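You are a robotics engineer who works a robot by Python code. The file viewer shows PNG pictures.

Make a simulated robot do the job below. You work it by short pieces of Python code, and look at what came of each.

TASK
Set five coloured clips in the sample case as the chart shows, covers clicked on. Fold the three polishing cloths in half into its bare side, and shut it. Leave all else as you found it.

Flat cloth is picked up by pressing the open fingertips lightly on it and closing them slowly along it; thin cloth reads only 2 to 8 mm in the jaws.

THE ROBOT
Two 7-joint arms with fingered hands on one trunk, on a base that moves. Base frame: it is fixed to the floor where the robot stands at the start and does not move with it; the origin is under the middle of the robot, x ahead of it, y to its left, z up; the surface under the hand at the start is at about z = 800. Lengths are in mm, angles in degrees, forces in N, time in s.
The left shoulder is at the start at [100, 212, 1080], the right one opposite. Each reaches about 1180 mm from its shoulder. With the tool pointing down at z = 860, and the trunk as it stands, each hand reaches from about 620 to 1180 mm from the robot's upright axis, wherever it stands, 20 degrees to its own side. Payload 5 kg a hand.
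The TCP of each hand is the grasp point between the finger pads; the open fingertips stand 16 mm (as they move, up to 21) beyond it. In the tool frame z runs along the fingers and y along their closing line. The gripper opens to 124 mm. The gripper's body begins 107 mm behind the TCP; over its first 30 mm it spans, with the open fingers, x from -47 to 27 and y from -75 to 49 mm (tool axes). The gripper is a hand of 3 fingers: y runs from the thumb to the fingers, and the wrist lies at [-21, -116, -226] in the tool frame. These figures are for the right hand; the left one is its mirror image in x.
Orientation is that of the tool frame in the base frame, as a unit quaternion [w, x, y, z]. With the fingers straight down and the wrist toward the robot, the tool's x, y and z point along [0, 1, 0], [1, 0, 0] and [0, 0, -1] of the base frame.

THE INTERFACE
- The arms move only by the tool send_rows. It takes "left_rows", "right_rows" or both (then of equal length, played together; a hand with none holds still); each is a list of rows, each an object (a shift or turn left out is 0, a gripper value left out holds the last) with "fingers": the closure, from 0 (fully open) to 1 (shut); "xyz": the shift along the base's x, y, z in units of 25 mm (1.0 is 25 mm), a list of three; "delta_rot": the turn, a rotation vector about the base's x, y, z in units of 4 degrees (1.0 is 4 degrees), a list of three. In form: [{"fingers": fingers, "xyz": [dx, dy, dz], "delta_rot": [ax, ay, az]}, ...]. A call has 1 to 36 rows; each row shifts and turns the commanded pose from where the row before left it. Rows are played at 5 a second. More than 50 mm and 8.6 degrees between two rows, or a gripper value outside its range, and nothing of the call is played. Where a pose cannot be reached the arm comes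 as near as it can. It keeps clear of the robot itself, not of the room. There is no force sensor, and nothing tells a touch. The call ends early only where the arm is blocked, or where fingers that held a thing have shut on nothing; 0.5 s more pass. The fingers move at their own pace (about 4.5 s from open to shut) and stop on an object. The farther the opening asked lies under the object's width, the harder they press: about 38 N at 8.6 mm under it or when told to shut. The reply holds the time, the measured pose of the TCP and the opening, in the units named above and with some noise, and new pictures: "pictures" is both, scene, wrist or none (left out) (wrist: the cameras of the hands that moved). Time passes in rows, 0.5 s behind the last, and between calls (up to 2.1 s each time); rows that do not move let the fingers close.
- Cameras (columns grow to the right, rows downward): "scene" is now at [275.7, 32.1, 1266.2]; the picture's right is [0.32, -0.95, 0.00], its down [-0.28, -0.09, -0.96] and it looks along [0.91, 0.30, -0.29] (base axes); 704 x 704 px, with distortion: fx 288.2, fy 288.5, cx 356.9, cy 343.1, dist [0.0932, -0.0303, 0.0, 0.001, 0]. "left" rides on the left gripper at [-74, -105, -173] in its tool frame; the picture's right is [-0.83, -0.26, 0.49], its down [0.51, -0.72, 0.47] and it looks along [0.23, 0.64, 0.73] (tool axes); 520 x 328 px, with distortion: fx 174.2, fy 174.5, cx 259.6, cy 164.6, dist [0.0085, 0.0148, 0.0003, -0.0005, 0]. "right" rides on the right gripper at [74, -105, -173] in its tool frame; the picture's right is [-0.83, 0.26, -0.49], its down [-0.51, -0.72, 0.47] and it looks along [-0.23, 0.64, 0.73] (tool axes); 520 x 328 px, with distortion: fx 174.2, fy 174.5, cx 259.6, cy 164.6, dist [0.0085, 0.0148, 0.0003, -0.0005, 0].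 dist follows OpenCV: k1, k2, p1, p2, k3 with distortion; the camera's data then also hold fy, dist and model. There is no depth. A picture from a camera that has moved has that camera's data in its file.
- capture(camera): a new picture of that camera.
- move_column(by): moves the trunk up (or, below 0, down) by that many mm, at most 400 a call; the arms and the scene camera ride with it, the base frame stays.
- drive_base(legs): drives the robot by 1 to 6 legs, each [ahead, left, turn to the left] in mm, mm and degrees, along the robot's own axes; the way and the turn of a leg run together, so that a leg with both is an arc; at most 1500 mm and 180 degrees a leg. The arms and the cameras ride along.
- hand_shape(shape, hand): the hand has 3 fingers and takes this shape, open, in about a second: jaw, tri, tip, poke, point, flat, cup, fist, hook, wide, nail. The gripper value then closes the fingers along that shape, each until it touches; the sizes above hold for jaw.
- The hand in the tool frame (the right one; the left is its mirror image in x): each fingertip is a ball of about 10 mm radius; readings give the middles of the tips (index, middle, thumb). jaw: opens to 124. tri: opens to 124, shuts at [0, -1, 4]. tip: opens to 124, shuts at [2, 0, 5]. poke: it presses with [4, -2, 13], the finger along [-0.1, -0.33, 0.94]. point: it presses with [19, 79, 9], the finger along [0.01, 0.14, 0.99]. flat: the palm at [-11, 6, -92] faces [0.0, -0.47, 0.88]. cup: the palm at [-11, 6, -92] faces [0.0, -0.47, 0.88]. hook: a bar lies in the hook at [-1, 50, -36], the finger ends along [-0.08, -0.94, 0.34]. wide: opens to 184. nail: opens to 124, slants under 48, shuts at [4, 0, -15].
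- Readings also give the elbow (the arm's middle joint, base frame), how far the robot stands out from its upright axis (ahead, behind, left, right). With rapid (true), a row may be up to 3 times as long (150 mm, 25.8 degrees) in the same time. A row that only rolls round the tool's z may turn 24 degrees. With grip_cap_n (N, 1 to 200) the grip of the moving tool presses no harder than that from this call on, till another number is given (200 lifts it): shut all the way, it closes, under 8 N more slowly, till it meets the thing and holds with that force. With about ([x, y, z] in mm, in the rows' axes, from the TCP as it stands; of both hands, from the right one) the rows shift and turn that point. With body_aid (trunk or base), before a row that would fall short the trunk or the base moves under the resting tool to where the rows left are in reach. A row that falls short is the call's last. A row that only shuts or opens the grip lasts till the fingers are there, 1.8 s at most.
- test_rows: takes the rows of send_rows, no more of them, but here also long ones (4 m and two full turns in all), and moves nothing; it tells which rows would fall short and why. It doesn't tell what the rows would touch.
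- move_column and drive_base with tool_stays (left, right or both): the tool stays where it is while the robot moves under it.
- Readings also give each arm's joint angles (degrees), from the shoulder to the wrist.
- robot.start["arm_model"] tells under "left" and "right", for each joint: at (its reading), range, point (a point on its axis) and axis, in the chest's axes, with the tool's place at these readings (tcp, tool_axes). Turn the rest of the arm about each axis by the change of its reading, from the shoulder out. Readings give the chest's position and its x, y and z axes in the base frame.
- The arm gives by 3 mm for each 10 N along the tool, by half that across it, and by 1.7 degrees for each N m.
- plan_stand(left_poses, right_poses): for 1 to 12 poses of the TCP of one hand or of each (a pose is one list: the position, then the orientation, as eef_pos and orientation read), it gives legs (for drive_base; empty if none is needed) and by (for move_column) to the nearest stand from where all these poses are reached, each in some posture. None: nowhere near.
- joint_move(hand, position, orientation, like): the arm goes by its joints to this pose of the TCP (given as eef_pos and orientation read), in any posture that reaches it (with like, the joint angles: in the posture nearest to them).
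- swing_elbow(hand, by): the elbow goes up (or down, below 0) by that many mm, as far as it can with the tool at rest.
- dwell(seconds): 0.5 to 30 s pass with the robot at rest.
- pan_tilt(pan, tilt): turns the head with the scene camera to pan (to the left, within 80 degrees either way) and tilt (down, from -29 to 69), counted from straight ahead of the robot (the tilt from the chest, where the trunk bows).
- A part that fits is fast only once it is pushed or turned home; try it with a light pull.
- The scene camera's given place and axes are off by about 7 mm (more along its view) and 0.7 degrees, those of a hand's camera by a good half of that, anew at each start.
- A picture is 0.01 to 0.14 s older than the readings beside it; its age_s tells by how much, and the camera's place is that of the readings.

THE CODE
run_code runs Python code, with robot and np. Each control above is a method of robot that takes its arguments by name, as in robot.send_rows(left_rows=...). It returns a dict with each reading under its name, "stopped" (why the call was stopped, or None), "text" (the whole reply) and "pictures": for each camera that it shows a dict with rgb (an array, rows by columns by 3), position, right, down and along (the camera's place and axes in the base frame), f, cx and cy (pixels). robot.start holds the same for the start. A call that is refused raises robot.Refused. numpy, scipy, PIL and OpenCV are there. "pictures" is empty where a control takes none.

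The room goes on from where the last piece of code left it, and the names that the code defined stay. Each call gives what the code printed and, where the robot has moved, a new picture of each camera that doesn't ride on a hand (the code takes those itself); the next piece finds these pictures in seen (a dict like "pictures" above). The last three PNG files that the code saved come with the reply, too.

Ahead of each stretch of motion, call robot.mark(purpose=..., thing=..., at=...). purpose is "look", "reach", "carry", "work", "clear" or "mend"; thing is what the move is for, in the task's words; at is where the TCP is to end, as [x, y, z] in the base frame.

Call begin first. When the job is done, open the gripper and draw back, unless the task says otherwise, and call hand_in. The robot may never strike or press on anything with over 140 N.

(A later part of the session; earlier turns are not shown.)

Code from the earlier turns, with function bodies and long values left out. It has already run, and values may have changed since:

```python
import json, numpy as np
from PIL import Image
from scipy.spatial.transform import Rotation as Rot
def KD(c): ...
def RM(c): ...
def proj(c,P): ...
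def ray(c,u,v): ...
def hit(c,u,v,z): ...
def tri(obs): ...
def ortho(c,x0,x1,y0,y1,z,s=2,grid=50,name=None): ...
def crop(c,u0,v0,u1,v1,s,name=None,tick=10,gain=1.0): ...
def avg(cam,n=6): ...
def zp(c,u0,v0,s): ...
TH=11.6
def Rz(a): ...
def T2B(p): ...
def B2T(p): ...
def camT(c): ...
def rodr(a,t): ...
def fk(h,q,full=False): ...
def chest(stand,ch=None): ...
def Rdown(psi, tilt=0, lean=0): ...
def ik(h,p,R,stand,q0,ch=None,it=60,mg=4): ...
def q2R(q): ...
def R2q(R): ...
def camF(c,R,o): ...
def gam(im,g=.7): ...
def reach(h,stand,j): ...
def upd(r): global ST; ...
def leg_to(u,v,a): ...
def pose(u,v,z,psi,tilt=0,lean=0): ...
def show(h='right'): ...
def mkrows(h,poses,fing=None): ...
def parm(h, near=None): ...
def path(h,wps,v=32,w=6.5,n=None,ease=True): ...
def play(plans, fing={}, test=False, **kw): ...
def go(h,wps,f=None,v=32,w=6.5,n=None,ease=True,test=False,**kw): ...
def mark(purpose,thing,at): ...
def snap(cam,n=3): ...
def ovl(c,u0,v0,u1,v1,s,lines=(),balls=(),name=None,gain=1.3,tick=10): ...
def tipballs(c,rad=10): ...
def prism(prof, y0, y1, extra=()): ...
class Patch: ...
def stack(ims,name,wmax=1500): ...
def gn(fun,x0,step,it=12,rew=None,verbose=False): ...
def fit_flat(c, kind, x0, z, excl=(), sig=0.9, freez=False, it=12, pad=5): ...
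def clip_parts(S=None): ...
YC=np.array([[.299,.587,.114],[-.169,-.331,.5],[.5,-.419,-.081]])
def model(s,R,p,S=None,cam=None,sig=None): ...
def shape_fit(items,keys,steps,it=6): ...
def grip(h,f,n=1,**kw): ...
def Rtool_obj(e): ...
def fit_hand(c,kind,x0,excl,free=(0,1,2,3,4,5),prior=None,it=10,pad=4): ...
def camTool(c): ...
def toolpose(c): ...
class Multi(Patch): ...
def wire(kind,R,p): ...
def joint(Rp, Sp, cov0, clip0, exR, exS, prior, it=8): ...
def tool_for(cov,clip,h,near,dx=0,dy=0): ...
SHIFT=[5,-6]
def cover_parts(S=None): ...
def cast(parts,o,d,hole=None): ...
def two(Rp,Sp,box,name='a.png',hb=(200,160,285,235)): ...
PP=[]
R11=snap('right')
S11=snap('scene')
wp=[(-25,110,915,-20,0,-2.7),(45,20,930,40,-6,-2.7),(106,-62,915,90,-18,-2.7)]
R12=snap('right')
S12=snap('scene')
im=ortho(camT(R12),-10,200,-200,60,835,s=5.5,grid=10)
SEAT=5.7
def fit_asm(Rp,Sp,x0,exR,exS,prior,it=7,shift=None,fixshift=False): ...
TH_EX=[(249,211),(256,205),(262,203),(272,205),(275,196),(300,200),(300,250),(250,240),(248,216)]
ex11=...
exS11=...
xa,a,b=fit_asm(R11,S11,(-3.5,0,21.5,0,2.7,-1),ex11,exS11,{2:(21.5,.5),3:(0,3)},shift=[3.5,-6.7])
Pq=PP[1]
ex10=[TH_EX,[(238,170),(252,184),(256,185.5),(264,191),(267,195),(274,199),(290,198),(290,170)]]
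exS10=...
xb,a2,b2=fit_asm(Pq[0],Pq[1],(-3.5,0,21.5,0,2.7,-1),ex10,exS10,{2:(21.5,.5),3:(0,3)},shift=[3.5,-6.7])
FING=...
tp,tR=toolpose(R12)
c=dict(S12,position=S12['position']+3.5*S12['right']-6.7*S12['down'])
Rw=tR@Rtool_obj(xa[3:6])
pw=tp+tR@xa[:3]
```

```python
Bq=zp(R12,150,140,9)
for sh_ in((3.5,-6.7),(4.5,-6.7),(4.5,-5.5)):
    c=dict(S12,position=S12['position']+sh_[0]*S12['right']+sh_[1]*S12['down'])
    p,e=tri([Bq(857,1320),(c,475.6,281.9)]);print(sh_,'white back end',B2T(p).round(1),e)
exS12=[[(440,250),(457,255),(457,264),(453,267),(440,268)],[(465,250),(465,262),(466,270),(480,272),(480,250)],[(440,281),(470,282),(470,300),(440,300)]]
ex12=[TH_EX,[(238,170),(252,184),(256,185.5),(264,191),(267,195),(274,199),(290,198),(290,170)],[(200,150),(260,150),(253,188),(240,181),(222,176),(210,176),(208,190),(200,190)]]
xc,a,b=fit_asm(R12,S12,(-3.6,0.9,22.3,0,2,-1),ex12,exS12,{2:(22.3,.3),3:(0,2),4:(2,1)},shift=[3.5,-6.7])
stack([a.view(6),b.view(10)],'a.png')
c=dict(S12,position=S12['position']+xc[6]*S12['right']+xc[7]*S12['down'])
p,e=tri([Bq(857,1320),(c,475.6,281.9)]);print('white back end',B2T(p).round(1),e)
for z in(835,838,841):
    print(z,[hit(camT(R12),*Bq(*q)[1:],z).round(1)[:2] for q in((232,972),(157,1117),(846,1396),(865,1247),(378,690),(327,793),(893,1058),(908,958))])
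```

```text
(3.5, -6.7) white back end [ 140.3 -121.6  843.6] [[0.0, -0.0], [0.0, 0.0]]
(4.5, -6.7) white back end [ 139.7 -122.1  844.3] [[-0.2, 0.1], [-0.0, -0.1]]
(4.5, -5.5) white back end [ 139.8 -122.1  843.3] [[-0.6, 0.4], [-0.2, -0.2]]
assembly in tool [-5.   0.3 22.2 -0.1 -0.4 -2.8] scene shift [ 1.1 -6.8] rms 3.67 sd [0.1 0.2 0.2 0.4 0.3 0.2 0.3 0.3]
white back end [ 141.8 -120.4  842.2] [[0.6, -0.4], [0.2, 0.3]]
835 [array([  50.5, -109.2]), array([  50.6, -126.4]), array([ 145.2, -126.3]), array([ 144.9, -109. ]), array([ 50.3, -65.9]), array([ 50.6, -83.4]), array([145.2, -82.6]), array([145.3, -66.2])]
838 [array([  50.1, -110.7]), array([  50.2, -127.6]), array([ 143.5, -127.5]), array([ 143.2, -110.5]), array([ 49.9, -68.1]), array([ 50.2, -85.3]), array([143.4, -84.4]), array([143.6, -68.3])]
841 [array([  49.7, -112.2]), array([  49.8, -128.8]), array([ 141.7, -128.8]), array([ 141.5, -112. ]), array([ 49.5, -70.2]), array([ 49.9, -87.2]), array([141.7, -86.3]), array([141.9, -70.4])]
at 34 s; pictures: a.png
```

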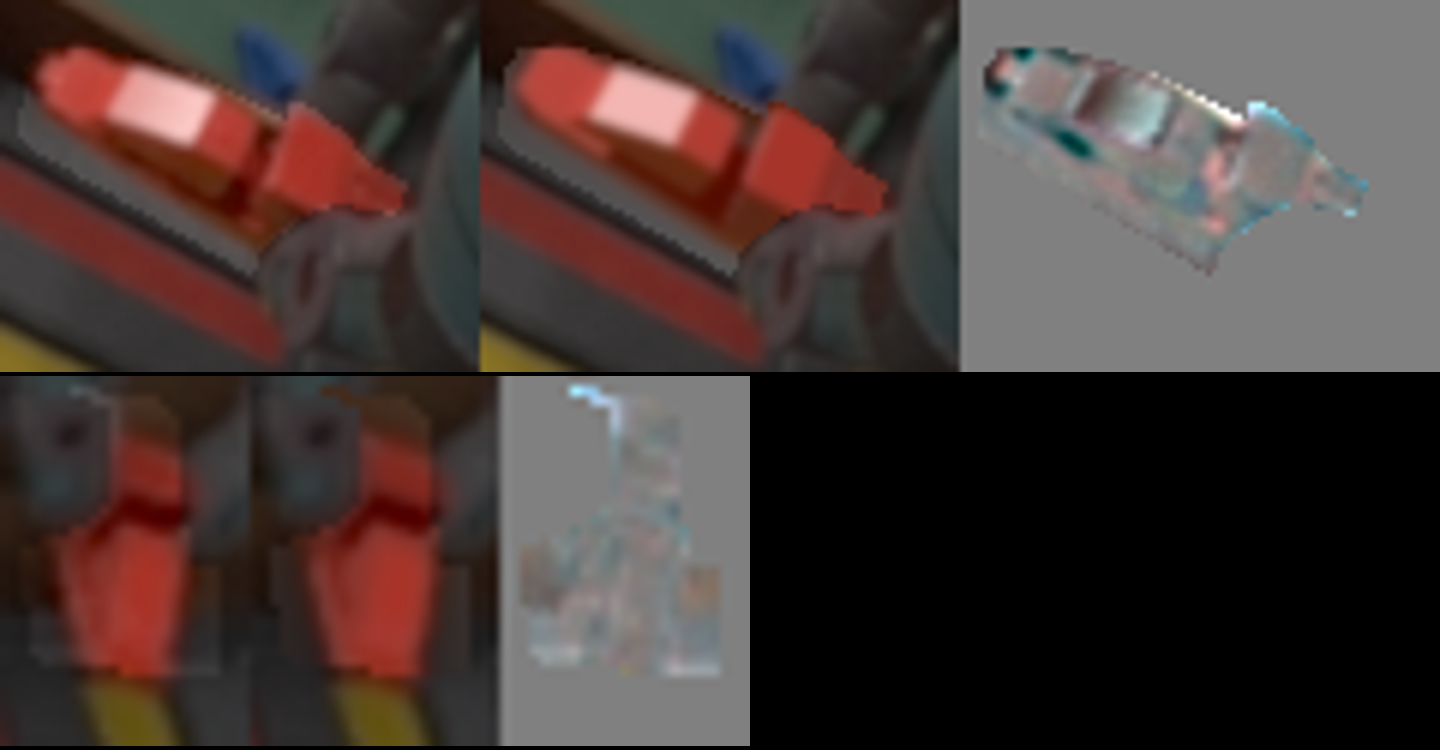

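```python
def tool_for_asm(a,u,v,z,head,roll,near=90):
    # roll>0: top leans to the right; the low bottom edge is kept at height z
    Rk=Rz(head)@rodr([1,0,0],np.radians(roll));pk=np.array([u,v,z+9*np.sin(np.radians(abs(roll)))]);Rt=Rk@Rtool_obj(a[3:6]).T;pt=pk-Rt@np.array(a[:3])
    M=Rt@np.array([[0,1,0],[1,0,0],[0,0,-1.]]).T;A_,b,c=Rot.from_matrix(M).as_euler('ZYX',degrees=True)
    return np.r_[pt,near+(A_-near+180)%360-180,b,c]
asm=(-4.3,0.6,22.2,0,1.5,-1.8)
w=tool_for_asm(asm,113,-36,856,0,20);print(w.round(1))
w0=tool_for_asm(asm,112,-40,874,0,20)
r=go('right',[w0,w],v=14)
R13=snap('right');S13=snap('scene')
crop(R13,170,140,300,260,10,'b.png',gain=1.7)
crop(S13,420,235,510,310,16,'c.png',gain=1.7)
crop(S13,420,130,704,340,5,'a.png',gain=1.7)
```

```text
[108.1 -44.2 879.6  91.9 -19.9  -2.2]
right at [109.1 -44.6 879.2] psi 91.8 meas-cmd [ 0.9 -0.4 -0.4] [ 0.3 -0.3  0.1] grip 13.7 [[8.3, 14.8, 3.8], [-14.7, 14.1, 3.6], [-0.2, -18.6, 2.9]] q [121.2, 42.0, -83.1, 59.1, 139.7, -73.1, -80.1] t 34.8
at 35 s; pictures: scene, b.png, c.png, a.png
```

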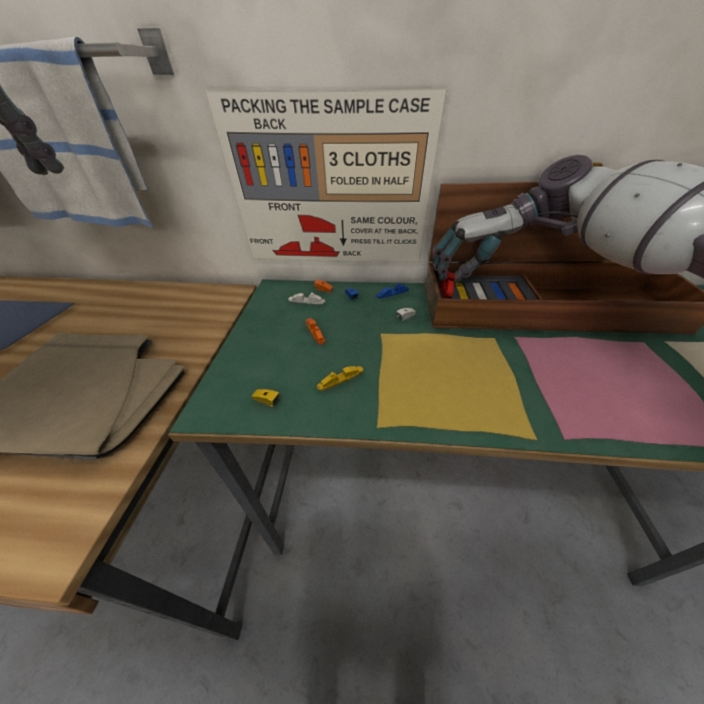

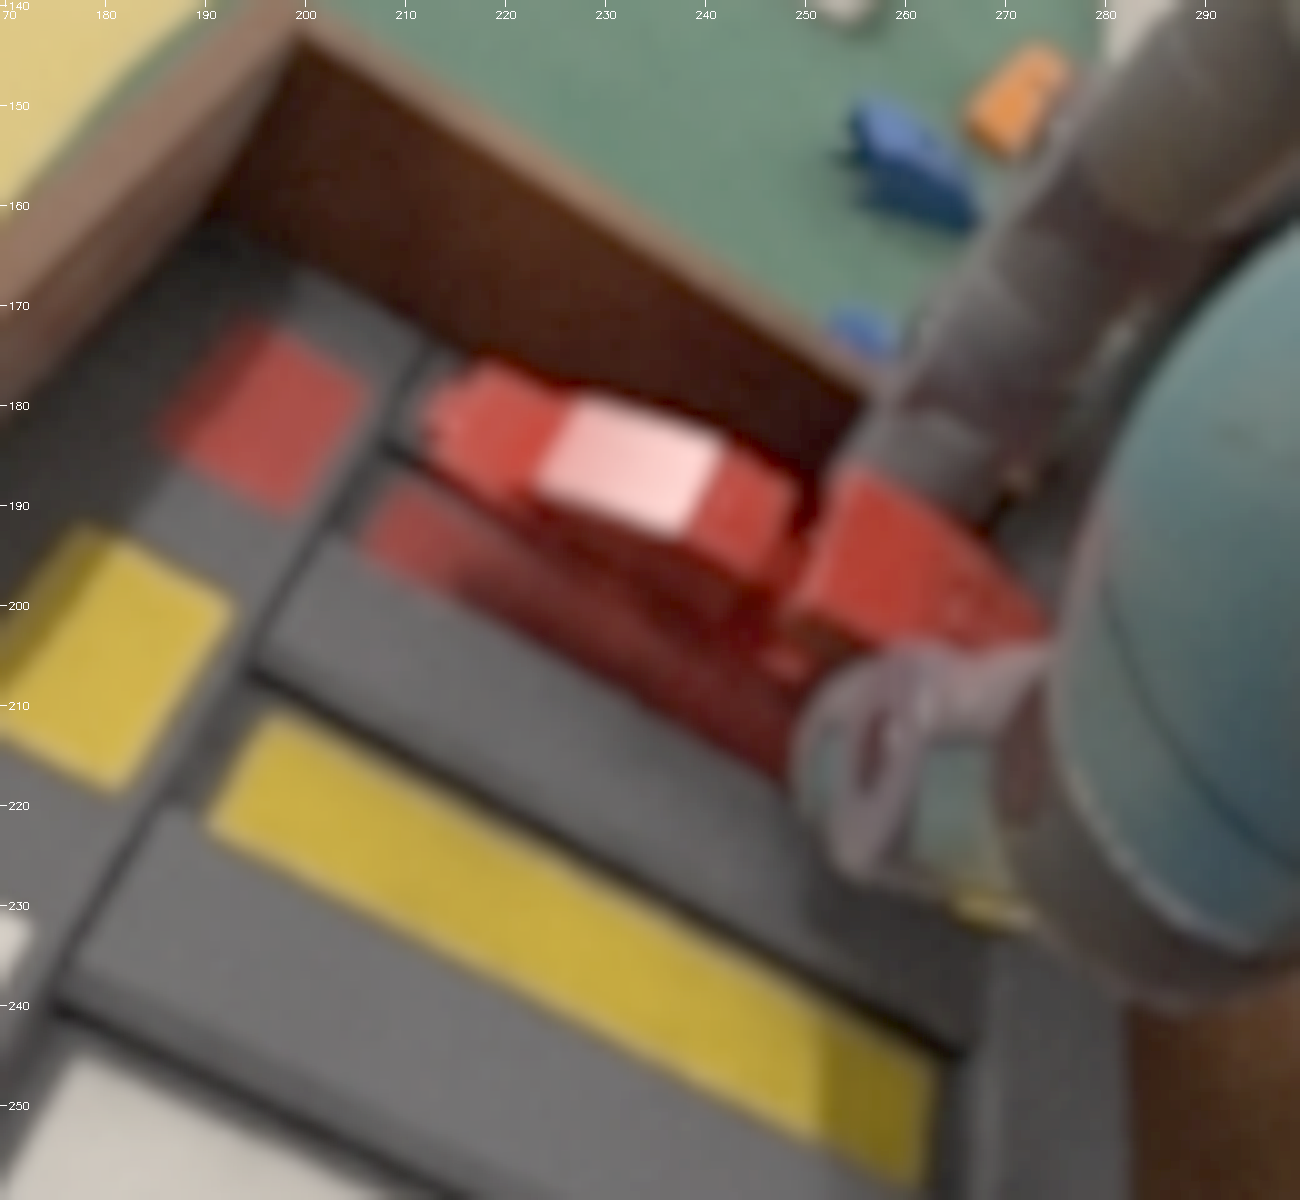

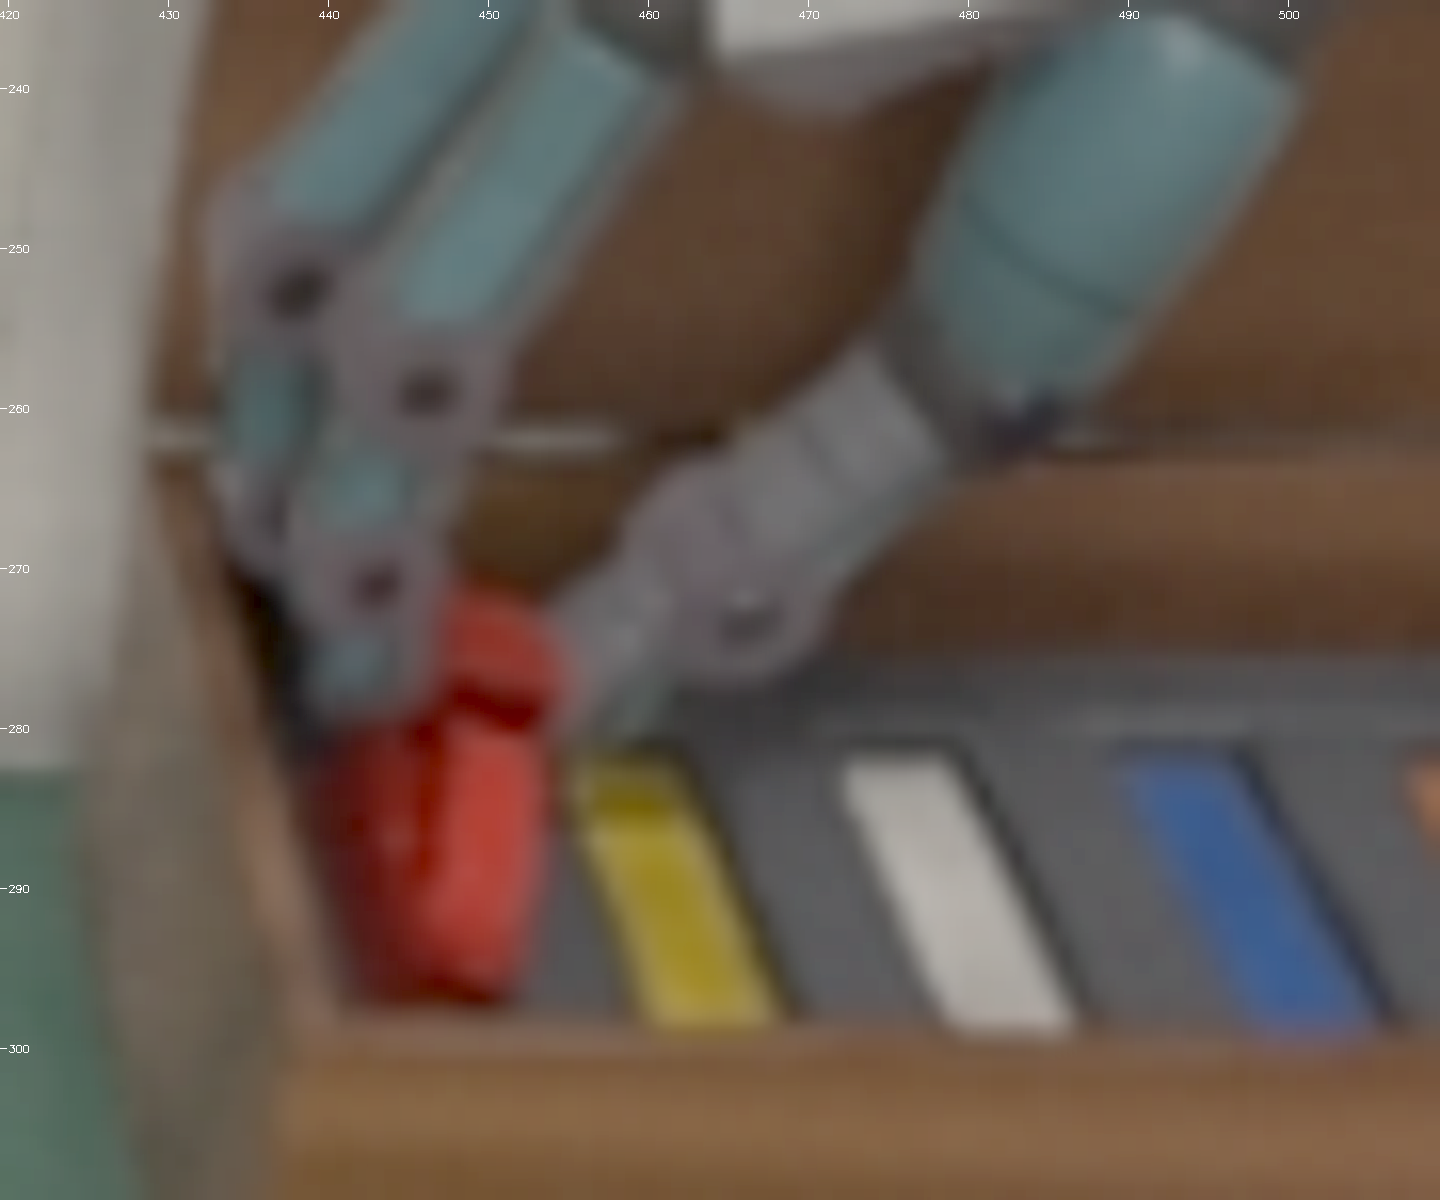

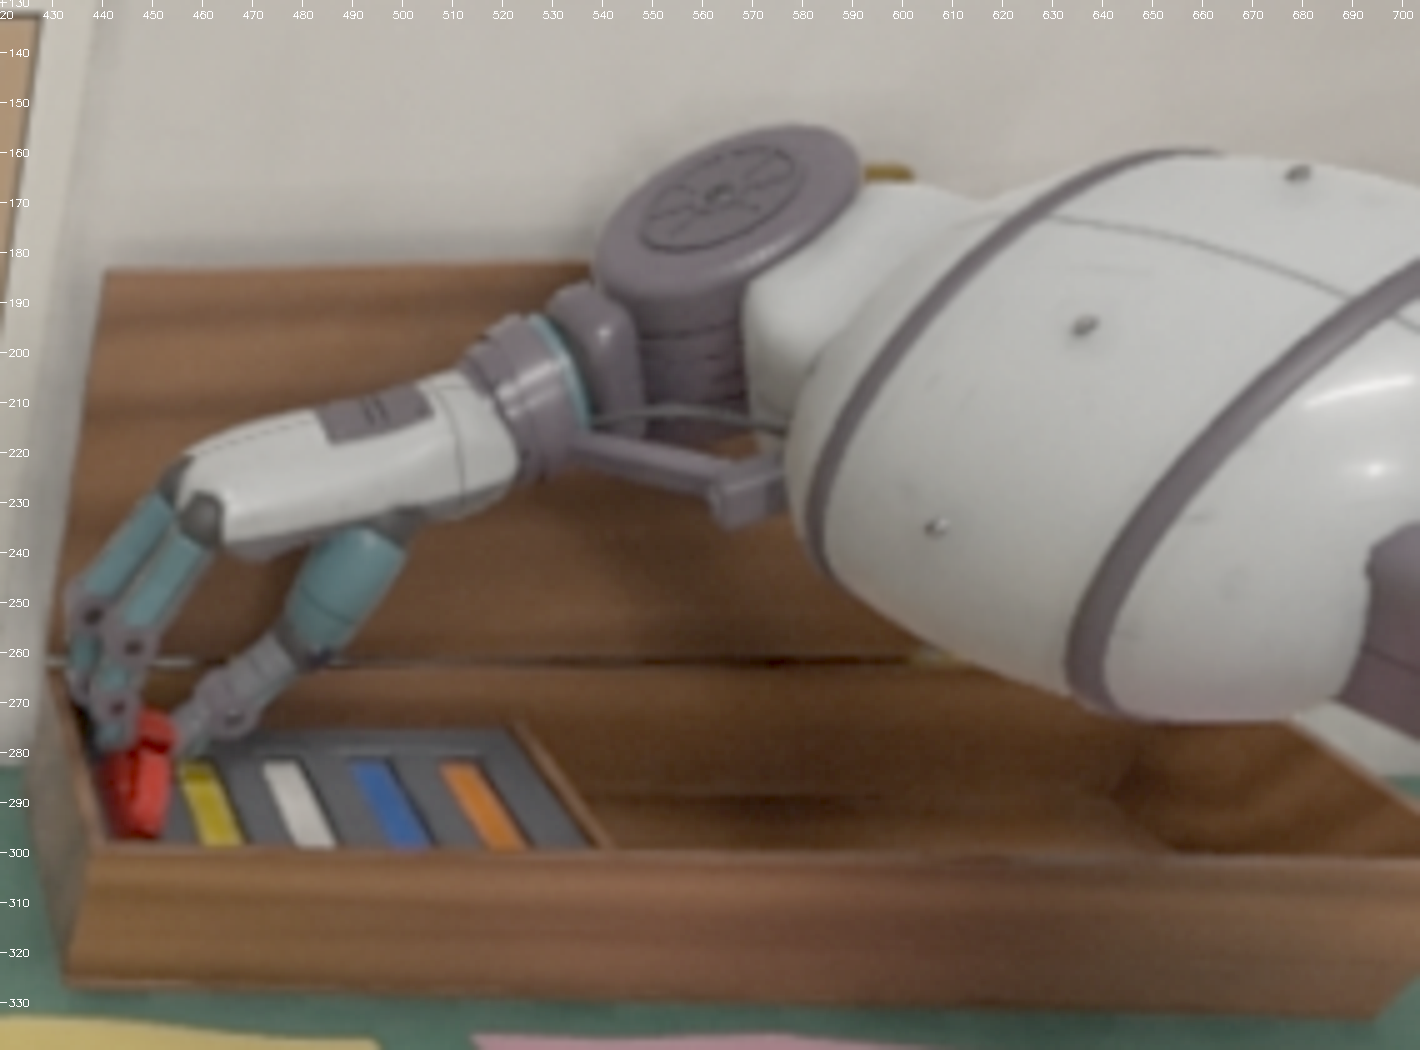

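```python
def stripes(c,z,u0,u1,idx,v0=-36.,pitch=42.3):
    im=ortho(camT(c) if 'T' not in c else c,u0,u1,-240,0,z,s=8,grid=0).astype(float);L=(im@YC[0]).mean(0);Cc=np.linalg.norm(im@YC[1:].T,axis=2).mean(0);v=-(np.arange(len(L))+.5)/8;out=[]
    for i in idx:
        m=np.abs(v-(v0-pitch*i))<15;sg=(L if i in(1,2) else Cc)[m];vv=v[m];lo=np.median(np.r_[sg[:15],sg[-15:]]);hi=np.percentile(sg,75);k=np.where(sg>(lo+hi)/2)[0]
        out.append((round(vv[k[0]],1),round(vv[k[-1]],1),round((vv[k[0]]+vv[k[-1]])/2,1)))
    return [tuple(float(q) for q in o) for o in out]
for z in(838,842,846):
    print(z,'R12',stripes(R12,z,60,120,(1,2)),'R13',stripes(R13,z,60,120,(1,2)))
ex13=[TH_EX,[(238,170),(252,184),(256,185.5),(264,191),(267,195),(274,199),(290,198),(290,170)],[(200,150),(260,150),(253,188),(240,180),(226,177),(220,172),(210,172),(208,186),(200,186)],[(200,186),(212,187),(222,192),(245,207),(250,212),(250,230),(200,230)]]
exS13=[[(430,260),(447,265),(447,277),(443,280),(441,298),(430,298)],[(455,265),(455,280),(455,300),(470,300),(470,265)],[(430,298),(470,298),(470,310),(430,310)]]
xc,a,b=fit_asm(R13,S13,(-4.3,0.6,22.2,0,1.5,-1.8),ex13,exS13,{2:(22.2,.2),3:(0,1),4:(1.5,.5)},shift=[1.5,-6.7])
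stack([a.view(6),b.view(10)],'a.png')
c=dict(S13,position=S13['position']+xc[6]*S13['right']+xc[7]*S13['down'])
for z in(838,842,846): print(z,'scene',stripes(c,z,95,130,(1,2,3,4)),hit(camT(c),475.6,282.0,z).round(1))
tp,tR=toolpose(R13);Rw=Rz(-TH)@tR@Rtool_obj(xc[3:6]);pw=B2T(tp+tR@xc[:3])
print('clip bottom edges',[(pw+Rw@q).round(1) for q in([-63,-8,0],[28,-8,0],[-63,0,0],[28,0,0],[0,0,0])])
Image.fromarray(gam(ortho(camT(R13),0,180,-150,50,842,s=6,grid=10),.6)).save('b.png')
```

```text
838 R12 [(-68.8, -85.3, -77.1), (-111.2, -127.4, -119.3)] R13 [(-68.1, -84.4, -76.2), (-110.7, -127.1, -118.9)]
842 R12 [(-71.8, -87.7, -79.8), (-113.2, -129.1, -121.1)] R13 [(-71.6, -87.1, -79.3), (-112.9, -128.8, -120.9)]
846 R12 [(-74.7, -90.1, -82.4), (-115.2, -130.7, -122.9)] R13 [(-74.8, -89.8, -82.3), (-115.2, -130.6, -122.9)]
assembly in tool [-4.2  0.1 21.7 -0.4  0.7 -1.7] scene shift [ 2.5 -6.8] rms 3.80 sd [0.1 0.2 0.2 0.3 0.2 0.2 0.3 0.3]
838 scene [(-72.2, -89.3, -80.8), (-115.1, -131.8, -123.4), (-158.6, -174.8, -166.7), (-201.8, -217.7, -209.8)] [ 150.3 -124.7  838. ]
842 scene [(-69.8, -86.9, -78.4), (-112.3, -129.2, -120.8), (-155.2, -171.8, -163.5), (-197.8, -214.4, -206.1)] [ 143.3 -122.   842. ]
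846 scene [(-67.7, -84.3, -76.0), (-109.9, -126.3, -118.1), (-152.2, -168.6, -160.4), (-194.6, -210.8, -202.7)] [ 136.3 -119.3  846. ]
clip bottom edges [array([ 51.7, -43.5, 855.4]), array([142.7, -44.1, 857. ]), array([ 51.7, -36. , 858.1]), array([142.7, -36.5, 859.7]), array([114.7, -36.4, 859.2])]
at 35 s; pictures: a.png, b.png
```

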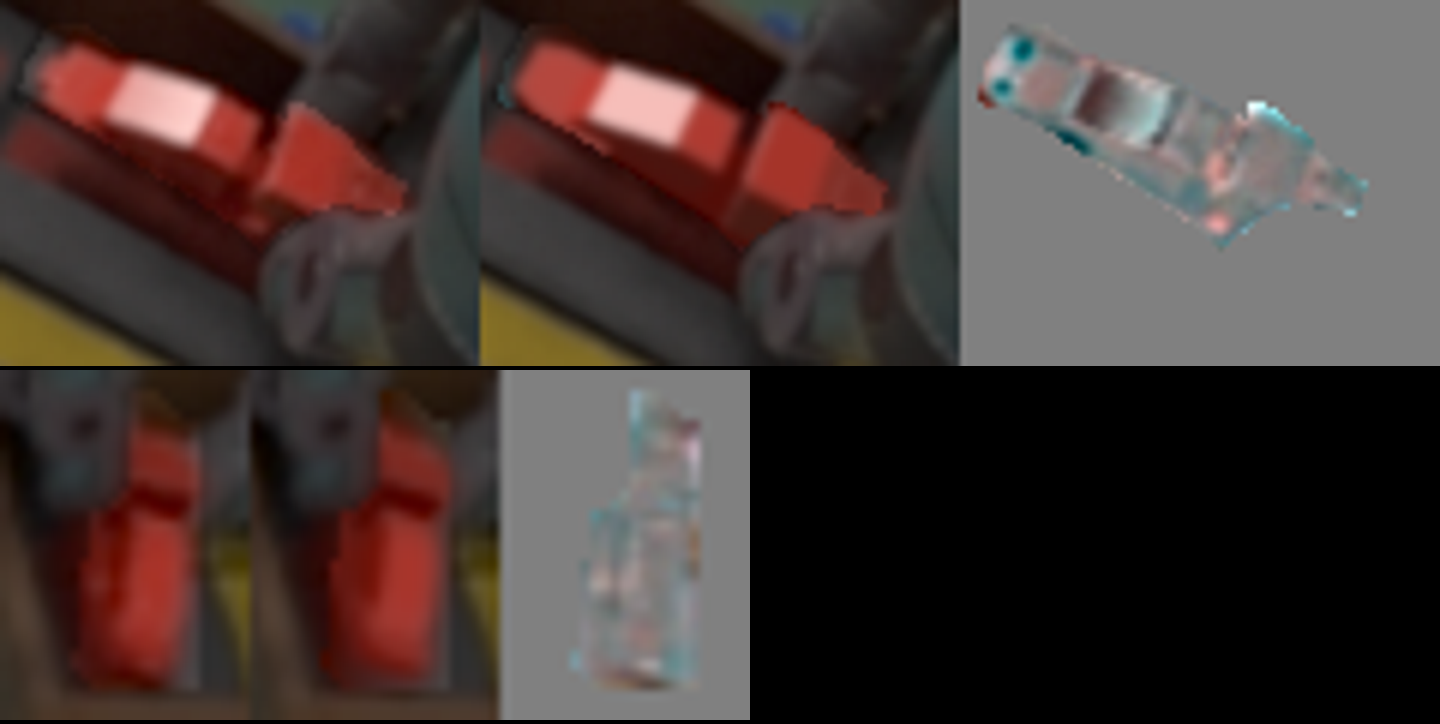

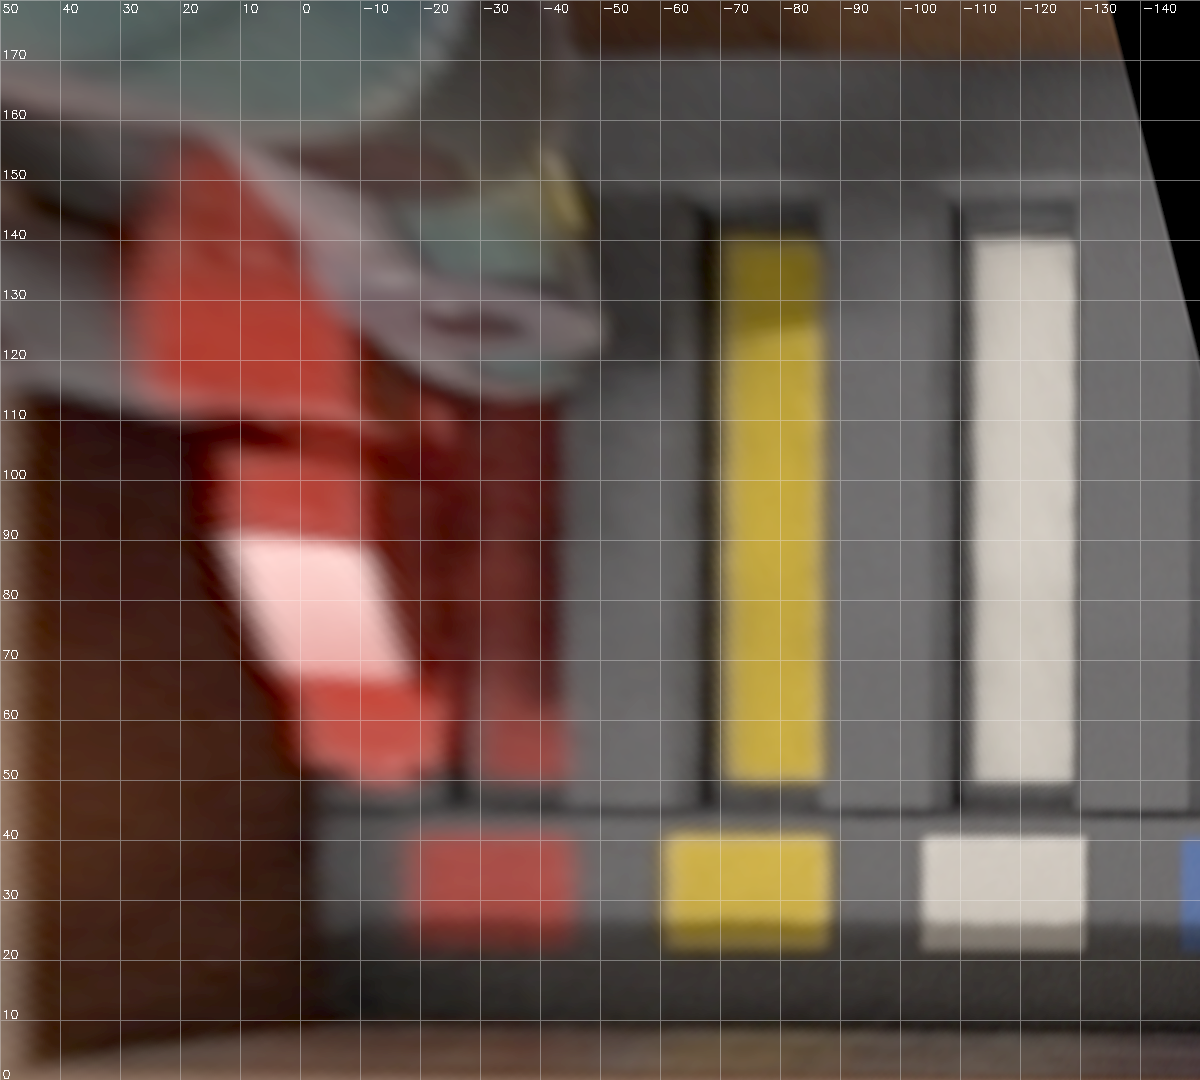

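```python
w=parm('right');w[0]-=2;w[2]=867
r=go('right',[w],n=4,ease=False)
R14=snap('right');S14=snap('scene')
crop(R14,170,140,300,260,10,'b.png',gain=1.7)
crop(S14,420,235,510,310,16,'c.png',gain=1.7)
```

```text
right at [106.  -45.9 869.2] psi 91.7 meas-cmd [-0.1 -1.6  2.2] [ 0.1 -0.4  0.2] grip 13.3 [[8.3, 14.8, 3.8], [-15.4, 12.9, 3.4], [-0.2, -18.6, 2.9]] q [120.1, 42.4, -82.6, 59.8, 139.4, -72.4, -80.5] t 35.9
at 36 s; pictures: scene, b.png, c.png
```

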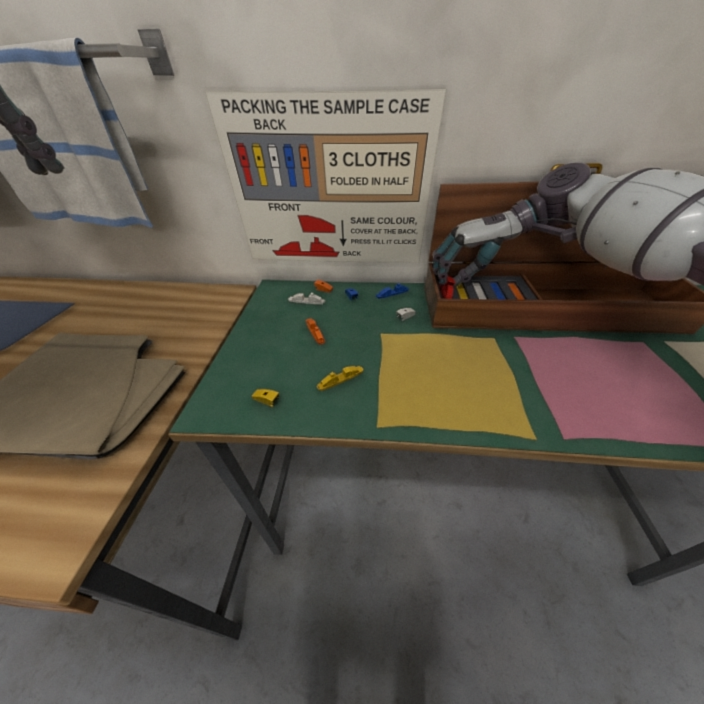

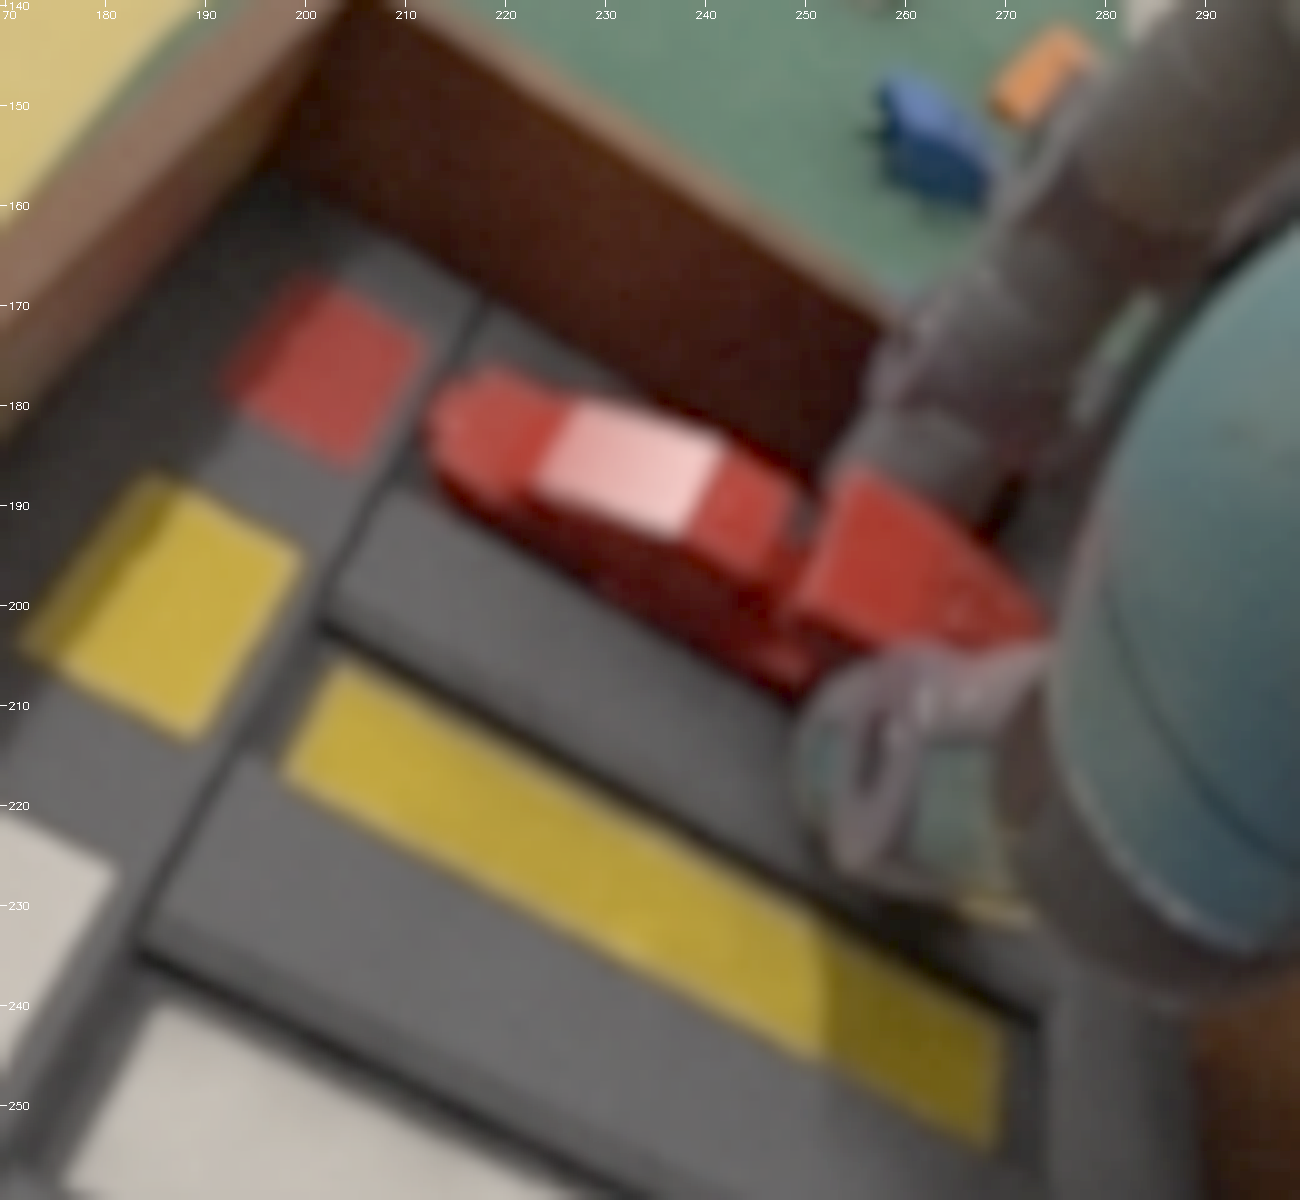

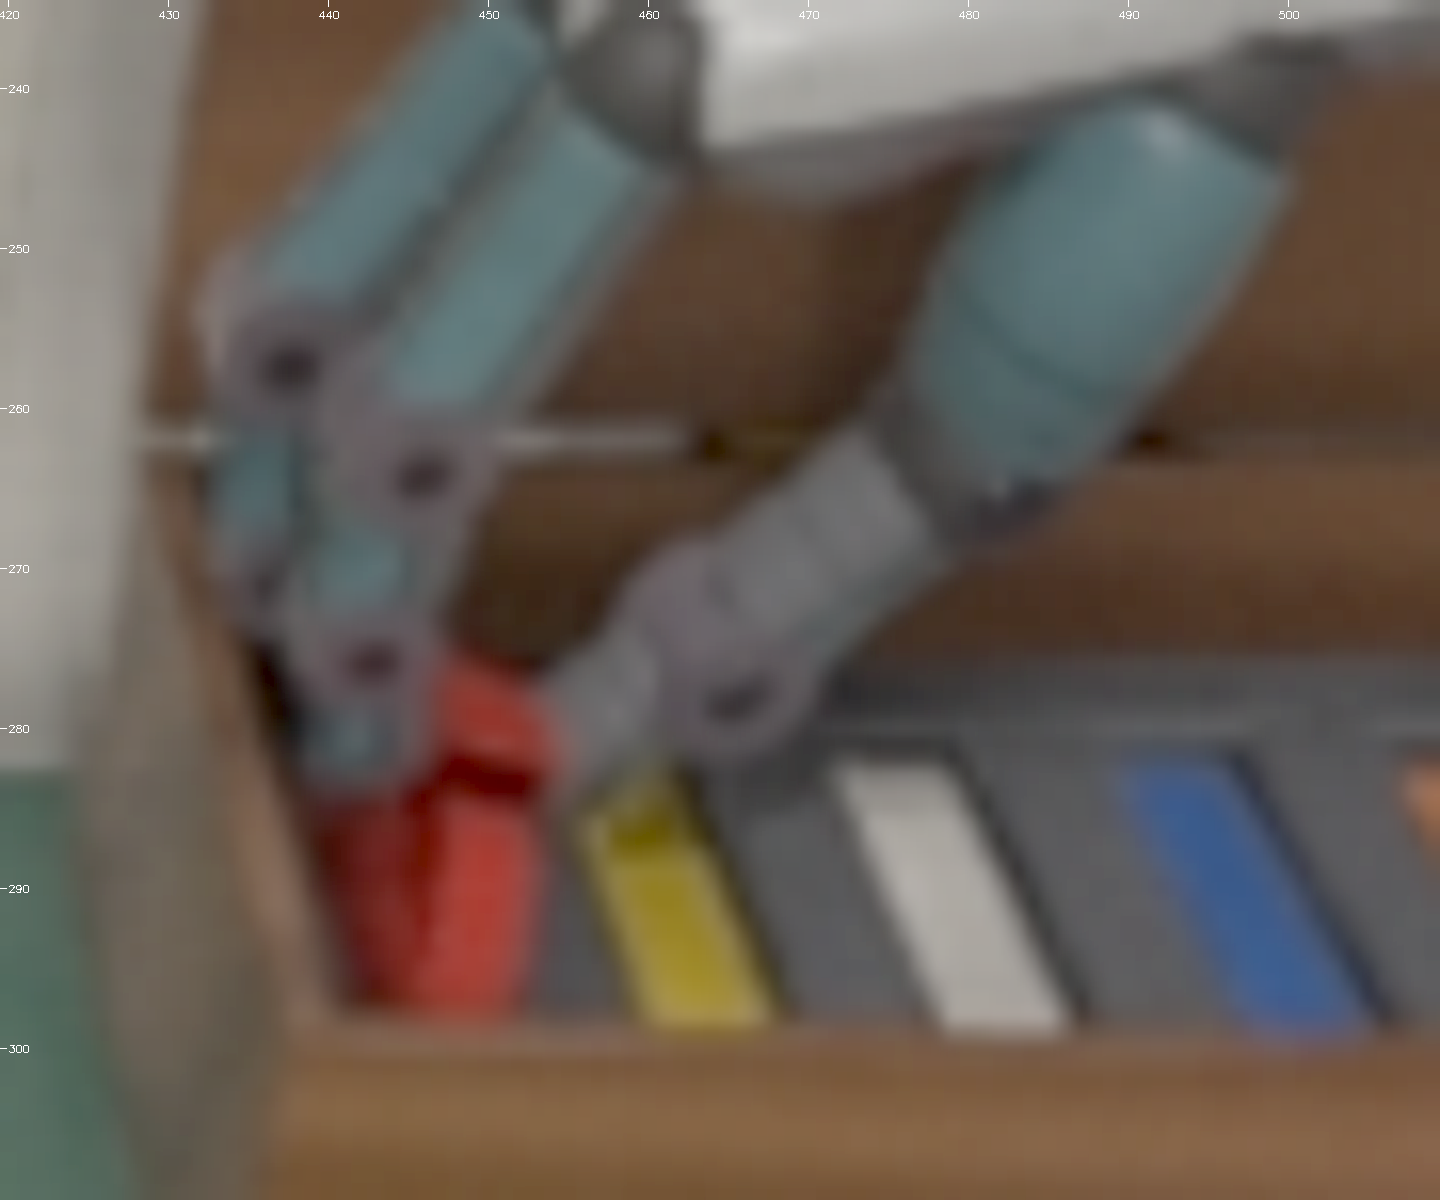

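```python
asm=(-4.2,0.1,21.7,0,1.2,-1.7)
w=tool_for_asm(asm,112.3,-36.5,843.5,0,24.5);print(parm('right').round(1),w.round(1))
r=go('right',[w],n=2,ease=False)
R15=snap('right');S15=snap('scene')
a=crop(R15,190,155,290,240,8,gain=1.7);b=crop(S15,425,255,475,305,13,gain=1.7)
def side(ims,name):
    H=max(i.shape[0] for i in ims);Image.fromarray(np.hstack([np.pad(i,((0,H-i.shape[0]),(0,4),(0,0))) for i in ims])).save(name)
side([a,b],'a.png')
```

```text
[106.1 -44.2 867.   91.9 -19.9  -2.2] [107.7 -45.7 866.8  91.9 -24.5  -2. ]
right at [107.2 -46.5 869.6] psi 92.0 meas-cmd [-0.4 -0.8  2.8] [ 0.4  0.1 -0.1] grip 13.3 [[8.3, 14.8, 3.8], [-15.4, 12.9, 3.4], [-0.2, -17.4, 3.3]] q [118.2, 42.0, -80.2, 57.5, 142.3, -74.0, -82.7] t 36.6
at 37 s; pictures: scene, a.png
```

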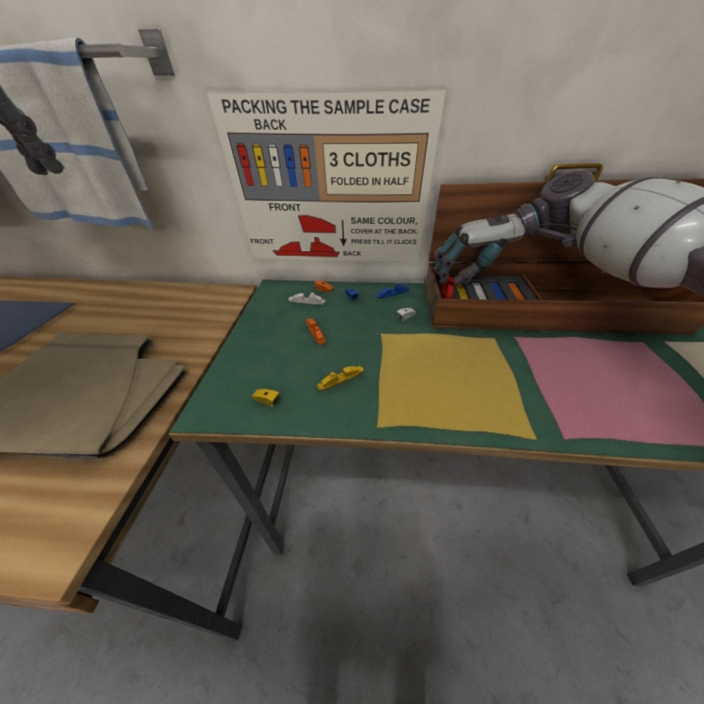

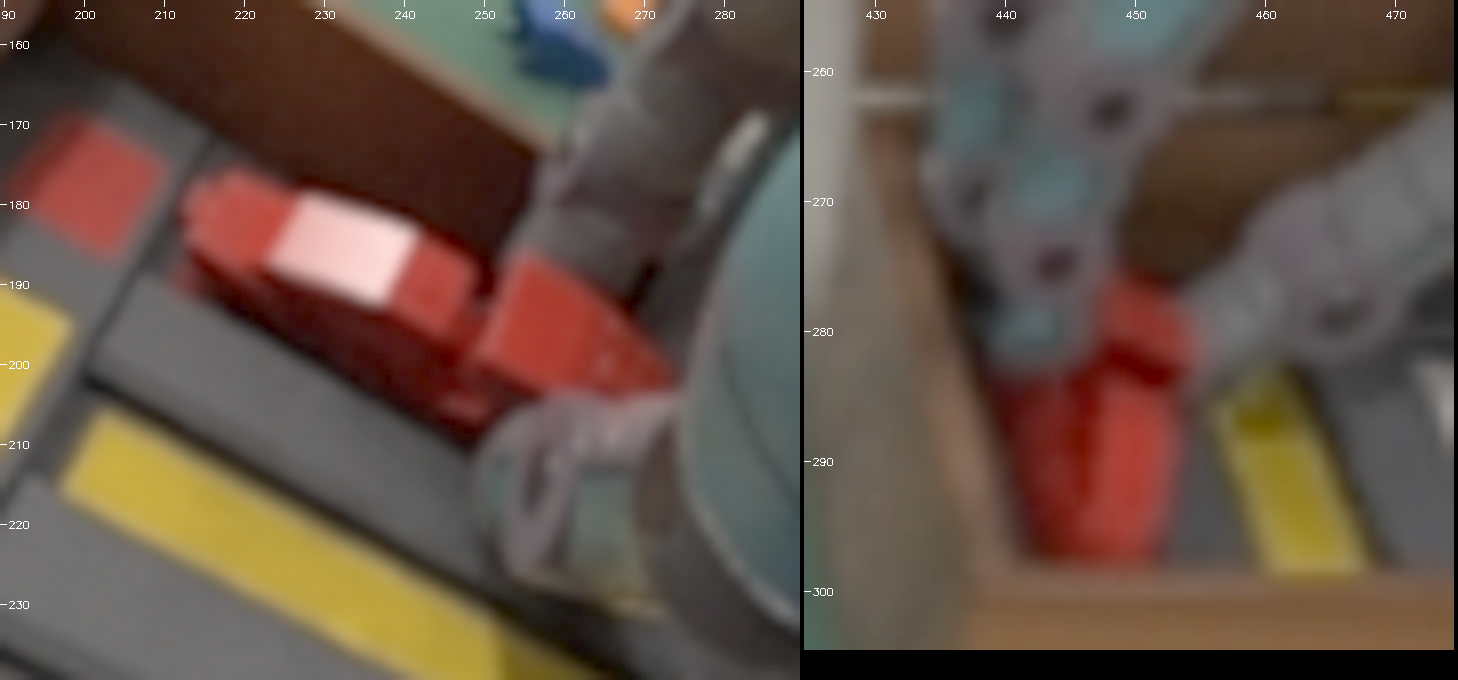

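```python
mark('clear','red clip with cover',(107,-52,900))
w=parm('right');w[2]+=2.5;w[1]-=1.2
r=play({'right':np.array([w,w,w])},{'right':0.81})
R16=snap('right');S16=snap('scene')
a=crop(R16,190,155,290,240,8,gain=1.7);b=crop(S16,425,255,475,305,13,gain=1.7);side([a,b],'a.png')
```

```text
right at [107.4 -46.7 869.8] psi 92.0 meas-cmd [-0.2  0.2  0.5] [ 0.4  0.1 -0.1] grip 24.3 [[7.9, 19.6, 4.1], [-15.7, 19.0, 4.1], [0.7, -20.3, 1.9]] q [118.1, 42.1, -80.1, 57.5, 142.3, -74.1, -82.7] t 37.7
at 38 s; pictures: scene, a.png
```

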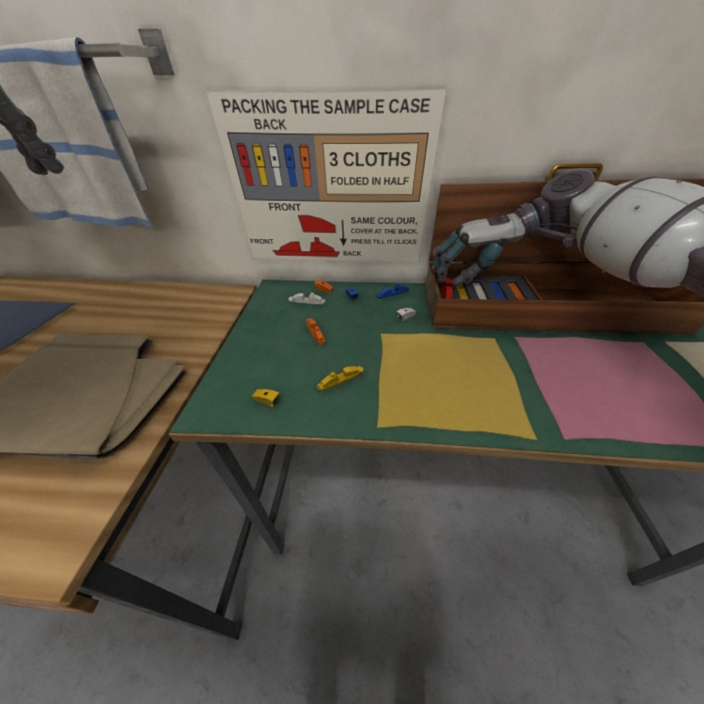

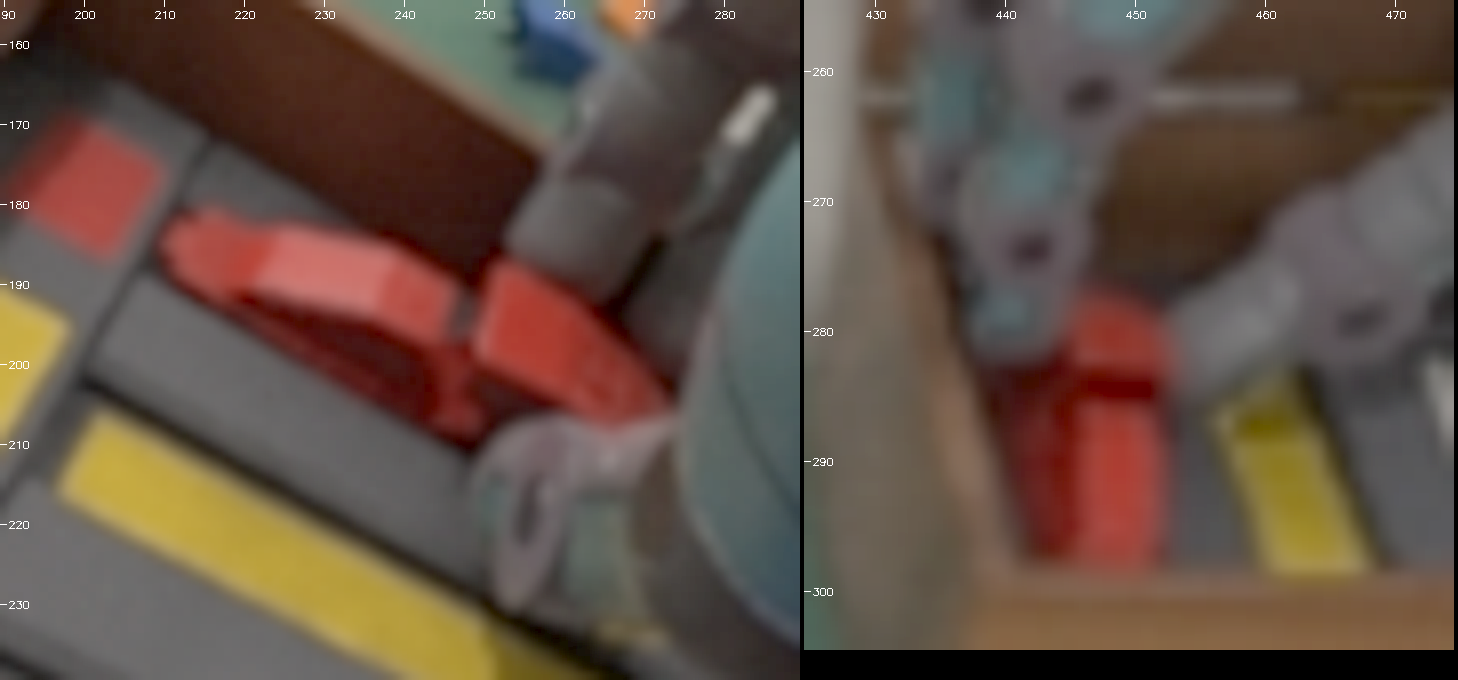

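```python
wp=[(106,-51,890,92,-24,-2),(70,-30,935,95,-15,-2),(-90,170,920,130,-3,0),(-221.7,316.6,858,160.6,0,0)]
go('right',wp,test=True)
pl=path('right',wp,v=30);n=len(pl)
first=path('right',[wp[0]],n=3,ease=False)
r=play({'right':first})
mark('reach','yellow cover',(-221.7,316.6,818))
r=go('right',wp[1:],f=[None,None]+[0.66]+[None]*40,v=34)
R17=snap('right');S17=snap('scene')
a=ovl(R17,200,155,300,250,8,gain=1.7,balls=tipballs(R17));b=crop(S17,225,330,315,425,8,gain=1.7);side([a,b],'a.png')
crop(S17,420,255,540,325,11,'b.png',gain=1.7)
```

```text
21 rows: every row is in reach
right fingertips at the last pose, as now bent (base frame): [[415.0, 726.0, 854.0], [419.0, 750.0, 854.0], [457.0, 728.0, 856.0]]
right at [106.2 -51.1 890. ] psi 92.0 meas-cmd [ 0.2 -0.1  0. ] [-0.2  0.   0. ] grip 25.5 [[8.5, 20.2, 3.8], [-15.3, 21.4, 5.8], [0.5, -22.9, 2.5]] q [119.1, 42.6, -79.3, 58.1, 141.8, -75.0, -81.2] t 39.0
right at [-221.6  316.3  857.9] psi 160.7 meas-cmd [ 0.1 -0.3 -0.1] [ 0.1  0.1 -0.1] grip 41.0 [[9.2, 30.9, 5.1], [-16.7, 31.1, 4.8], [-0.5, -32.1, 3.7]] q [126.6, 13.7, -89.7, 90.0, 126.6, -84.7, -82.4] t 43.3
at 43 s; pictures: scene, a.png, b.png
```

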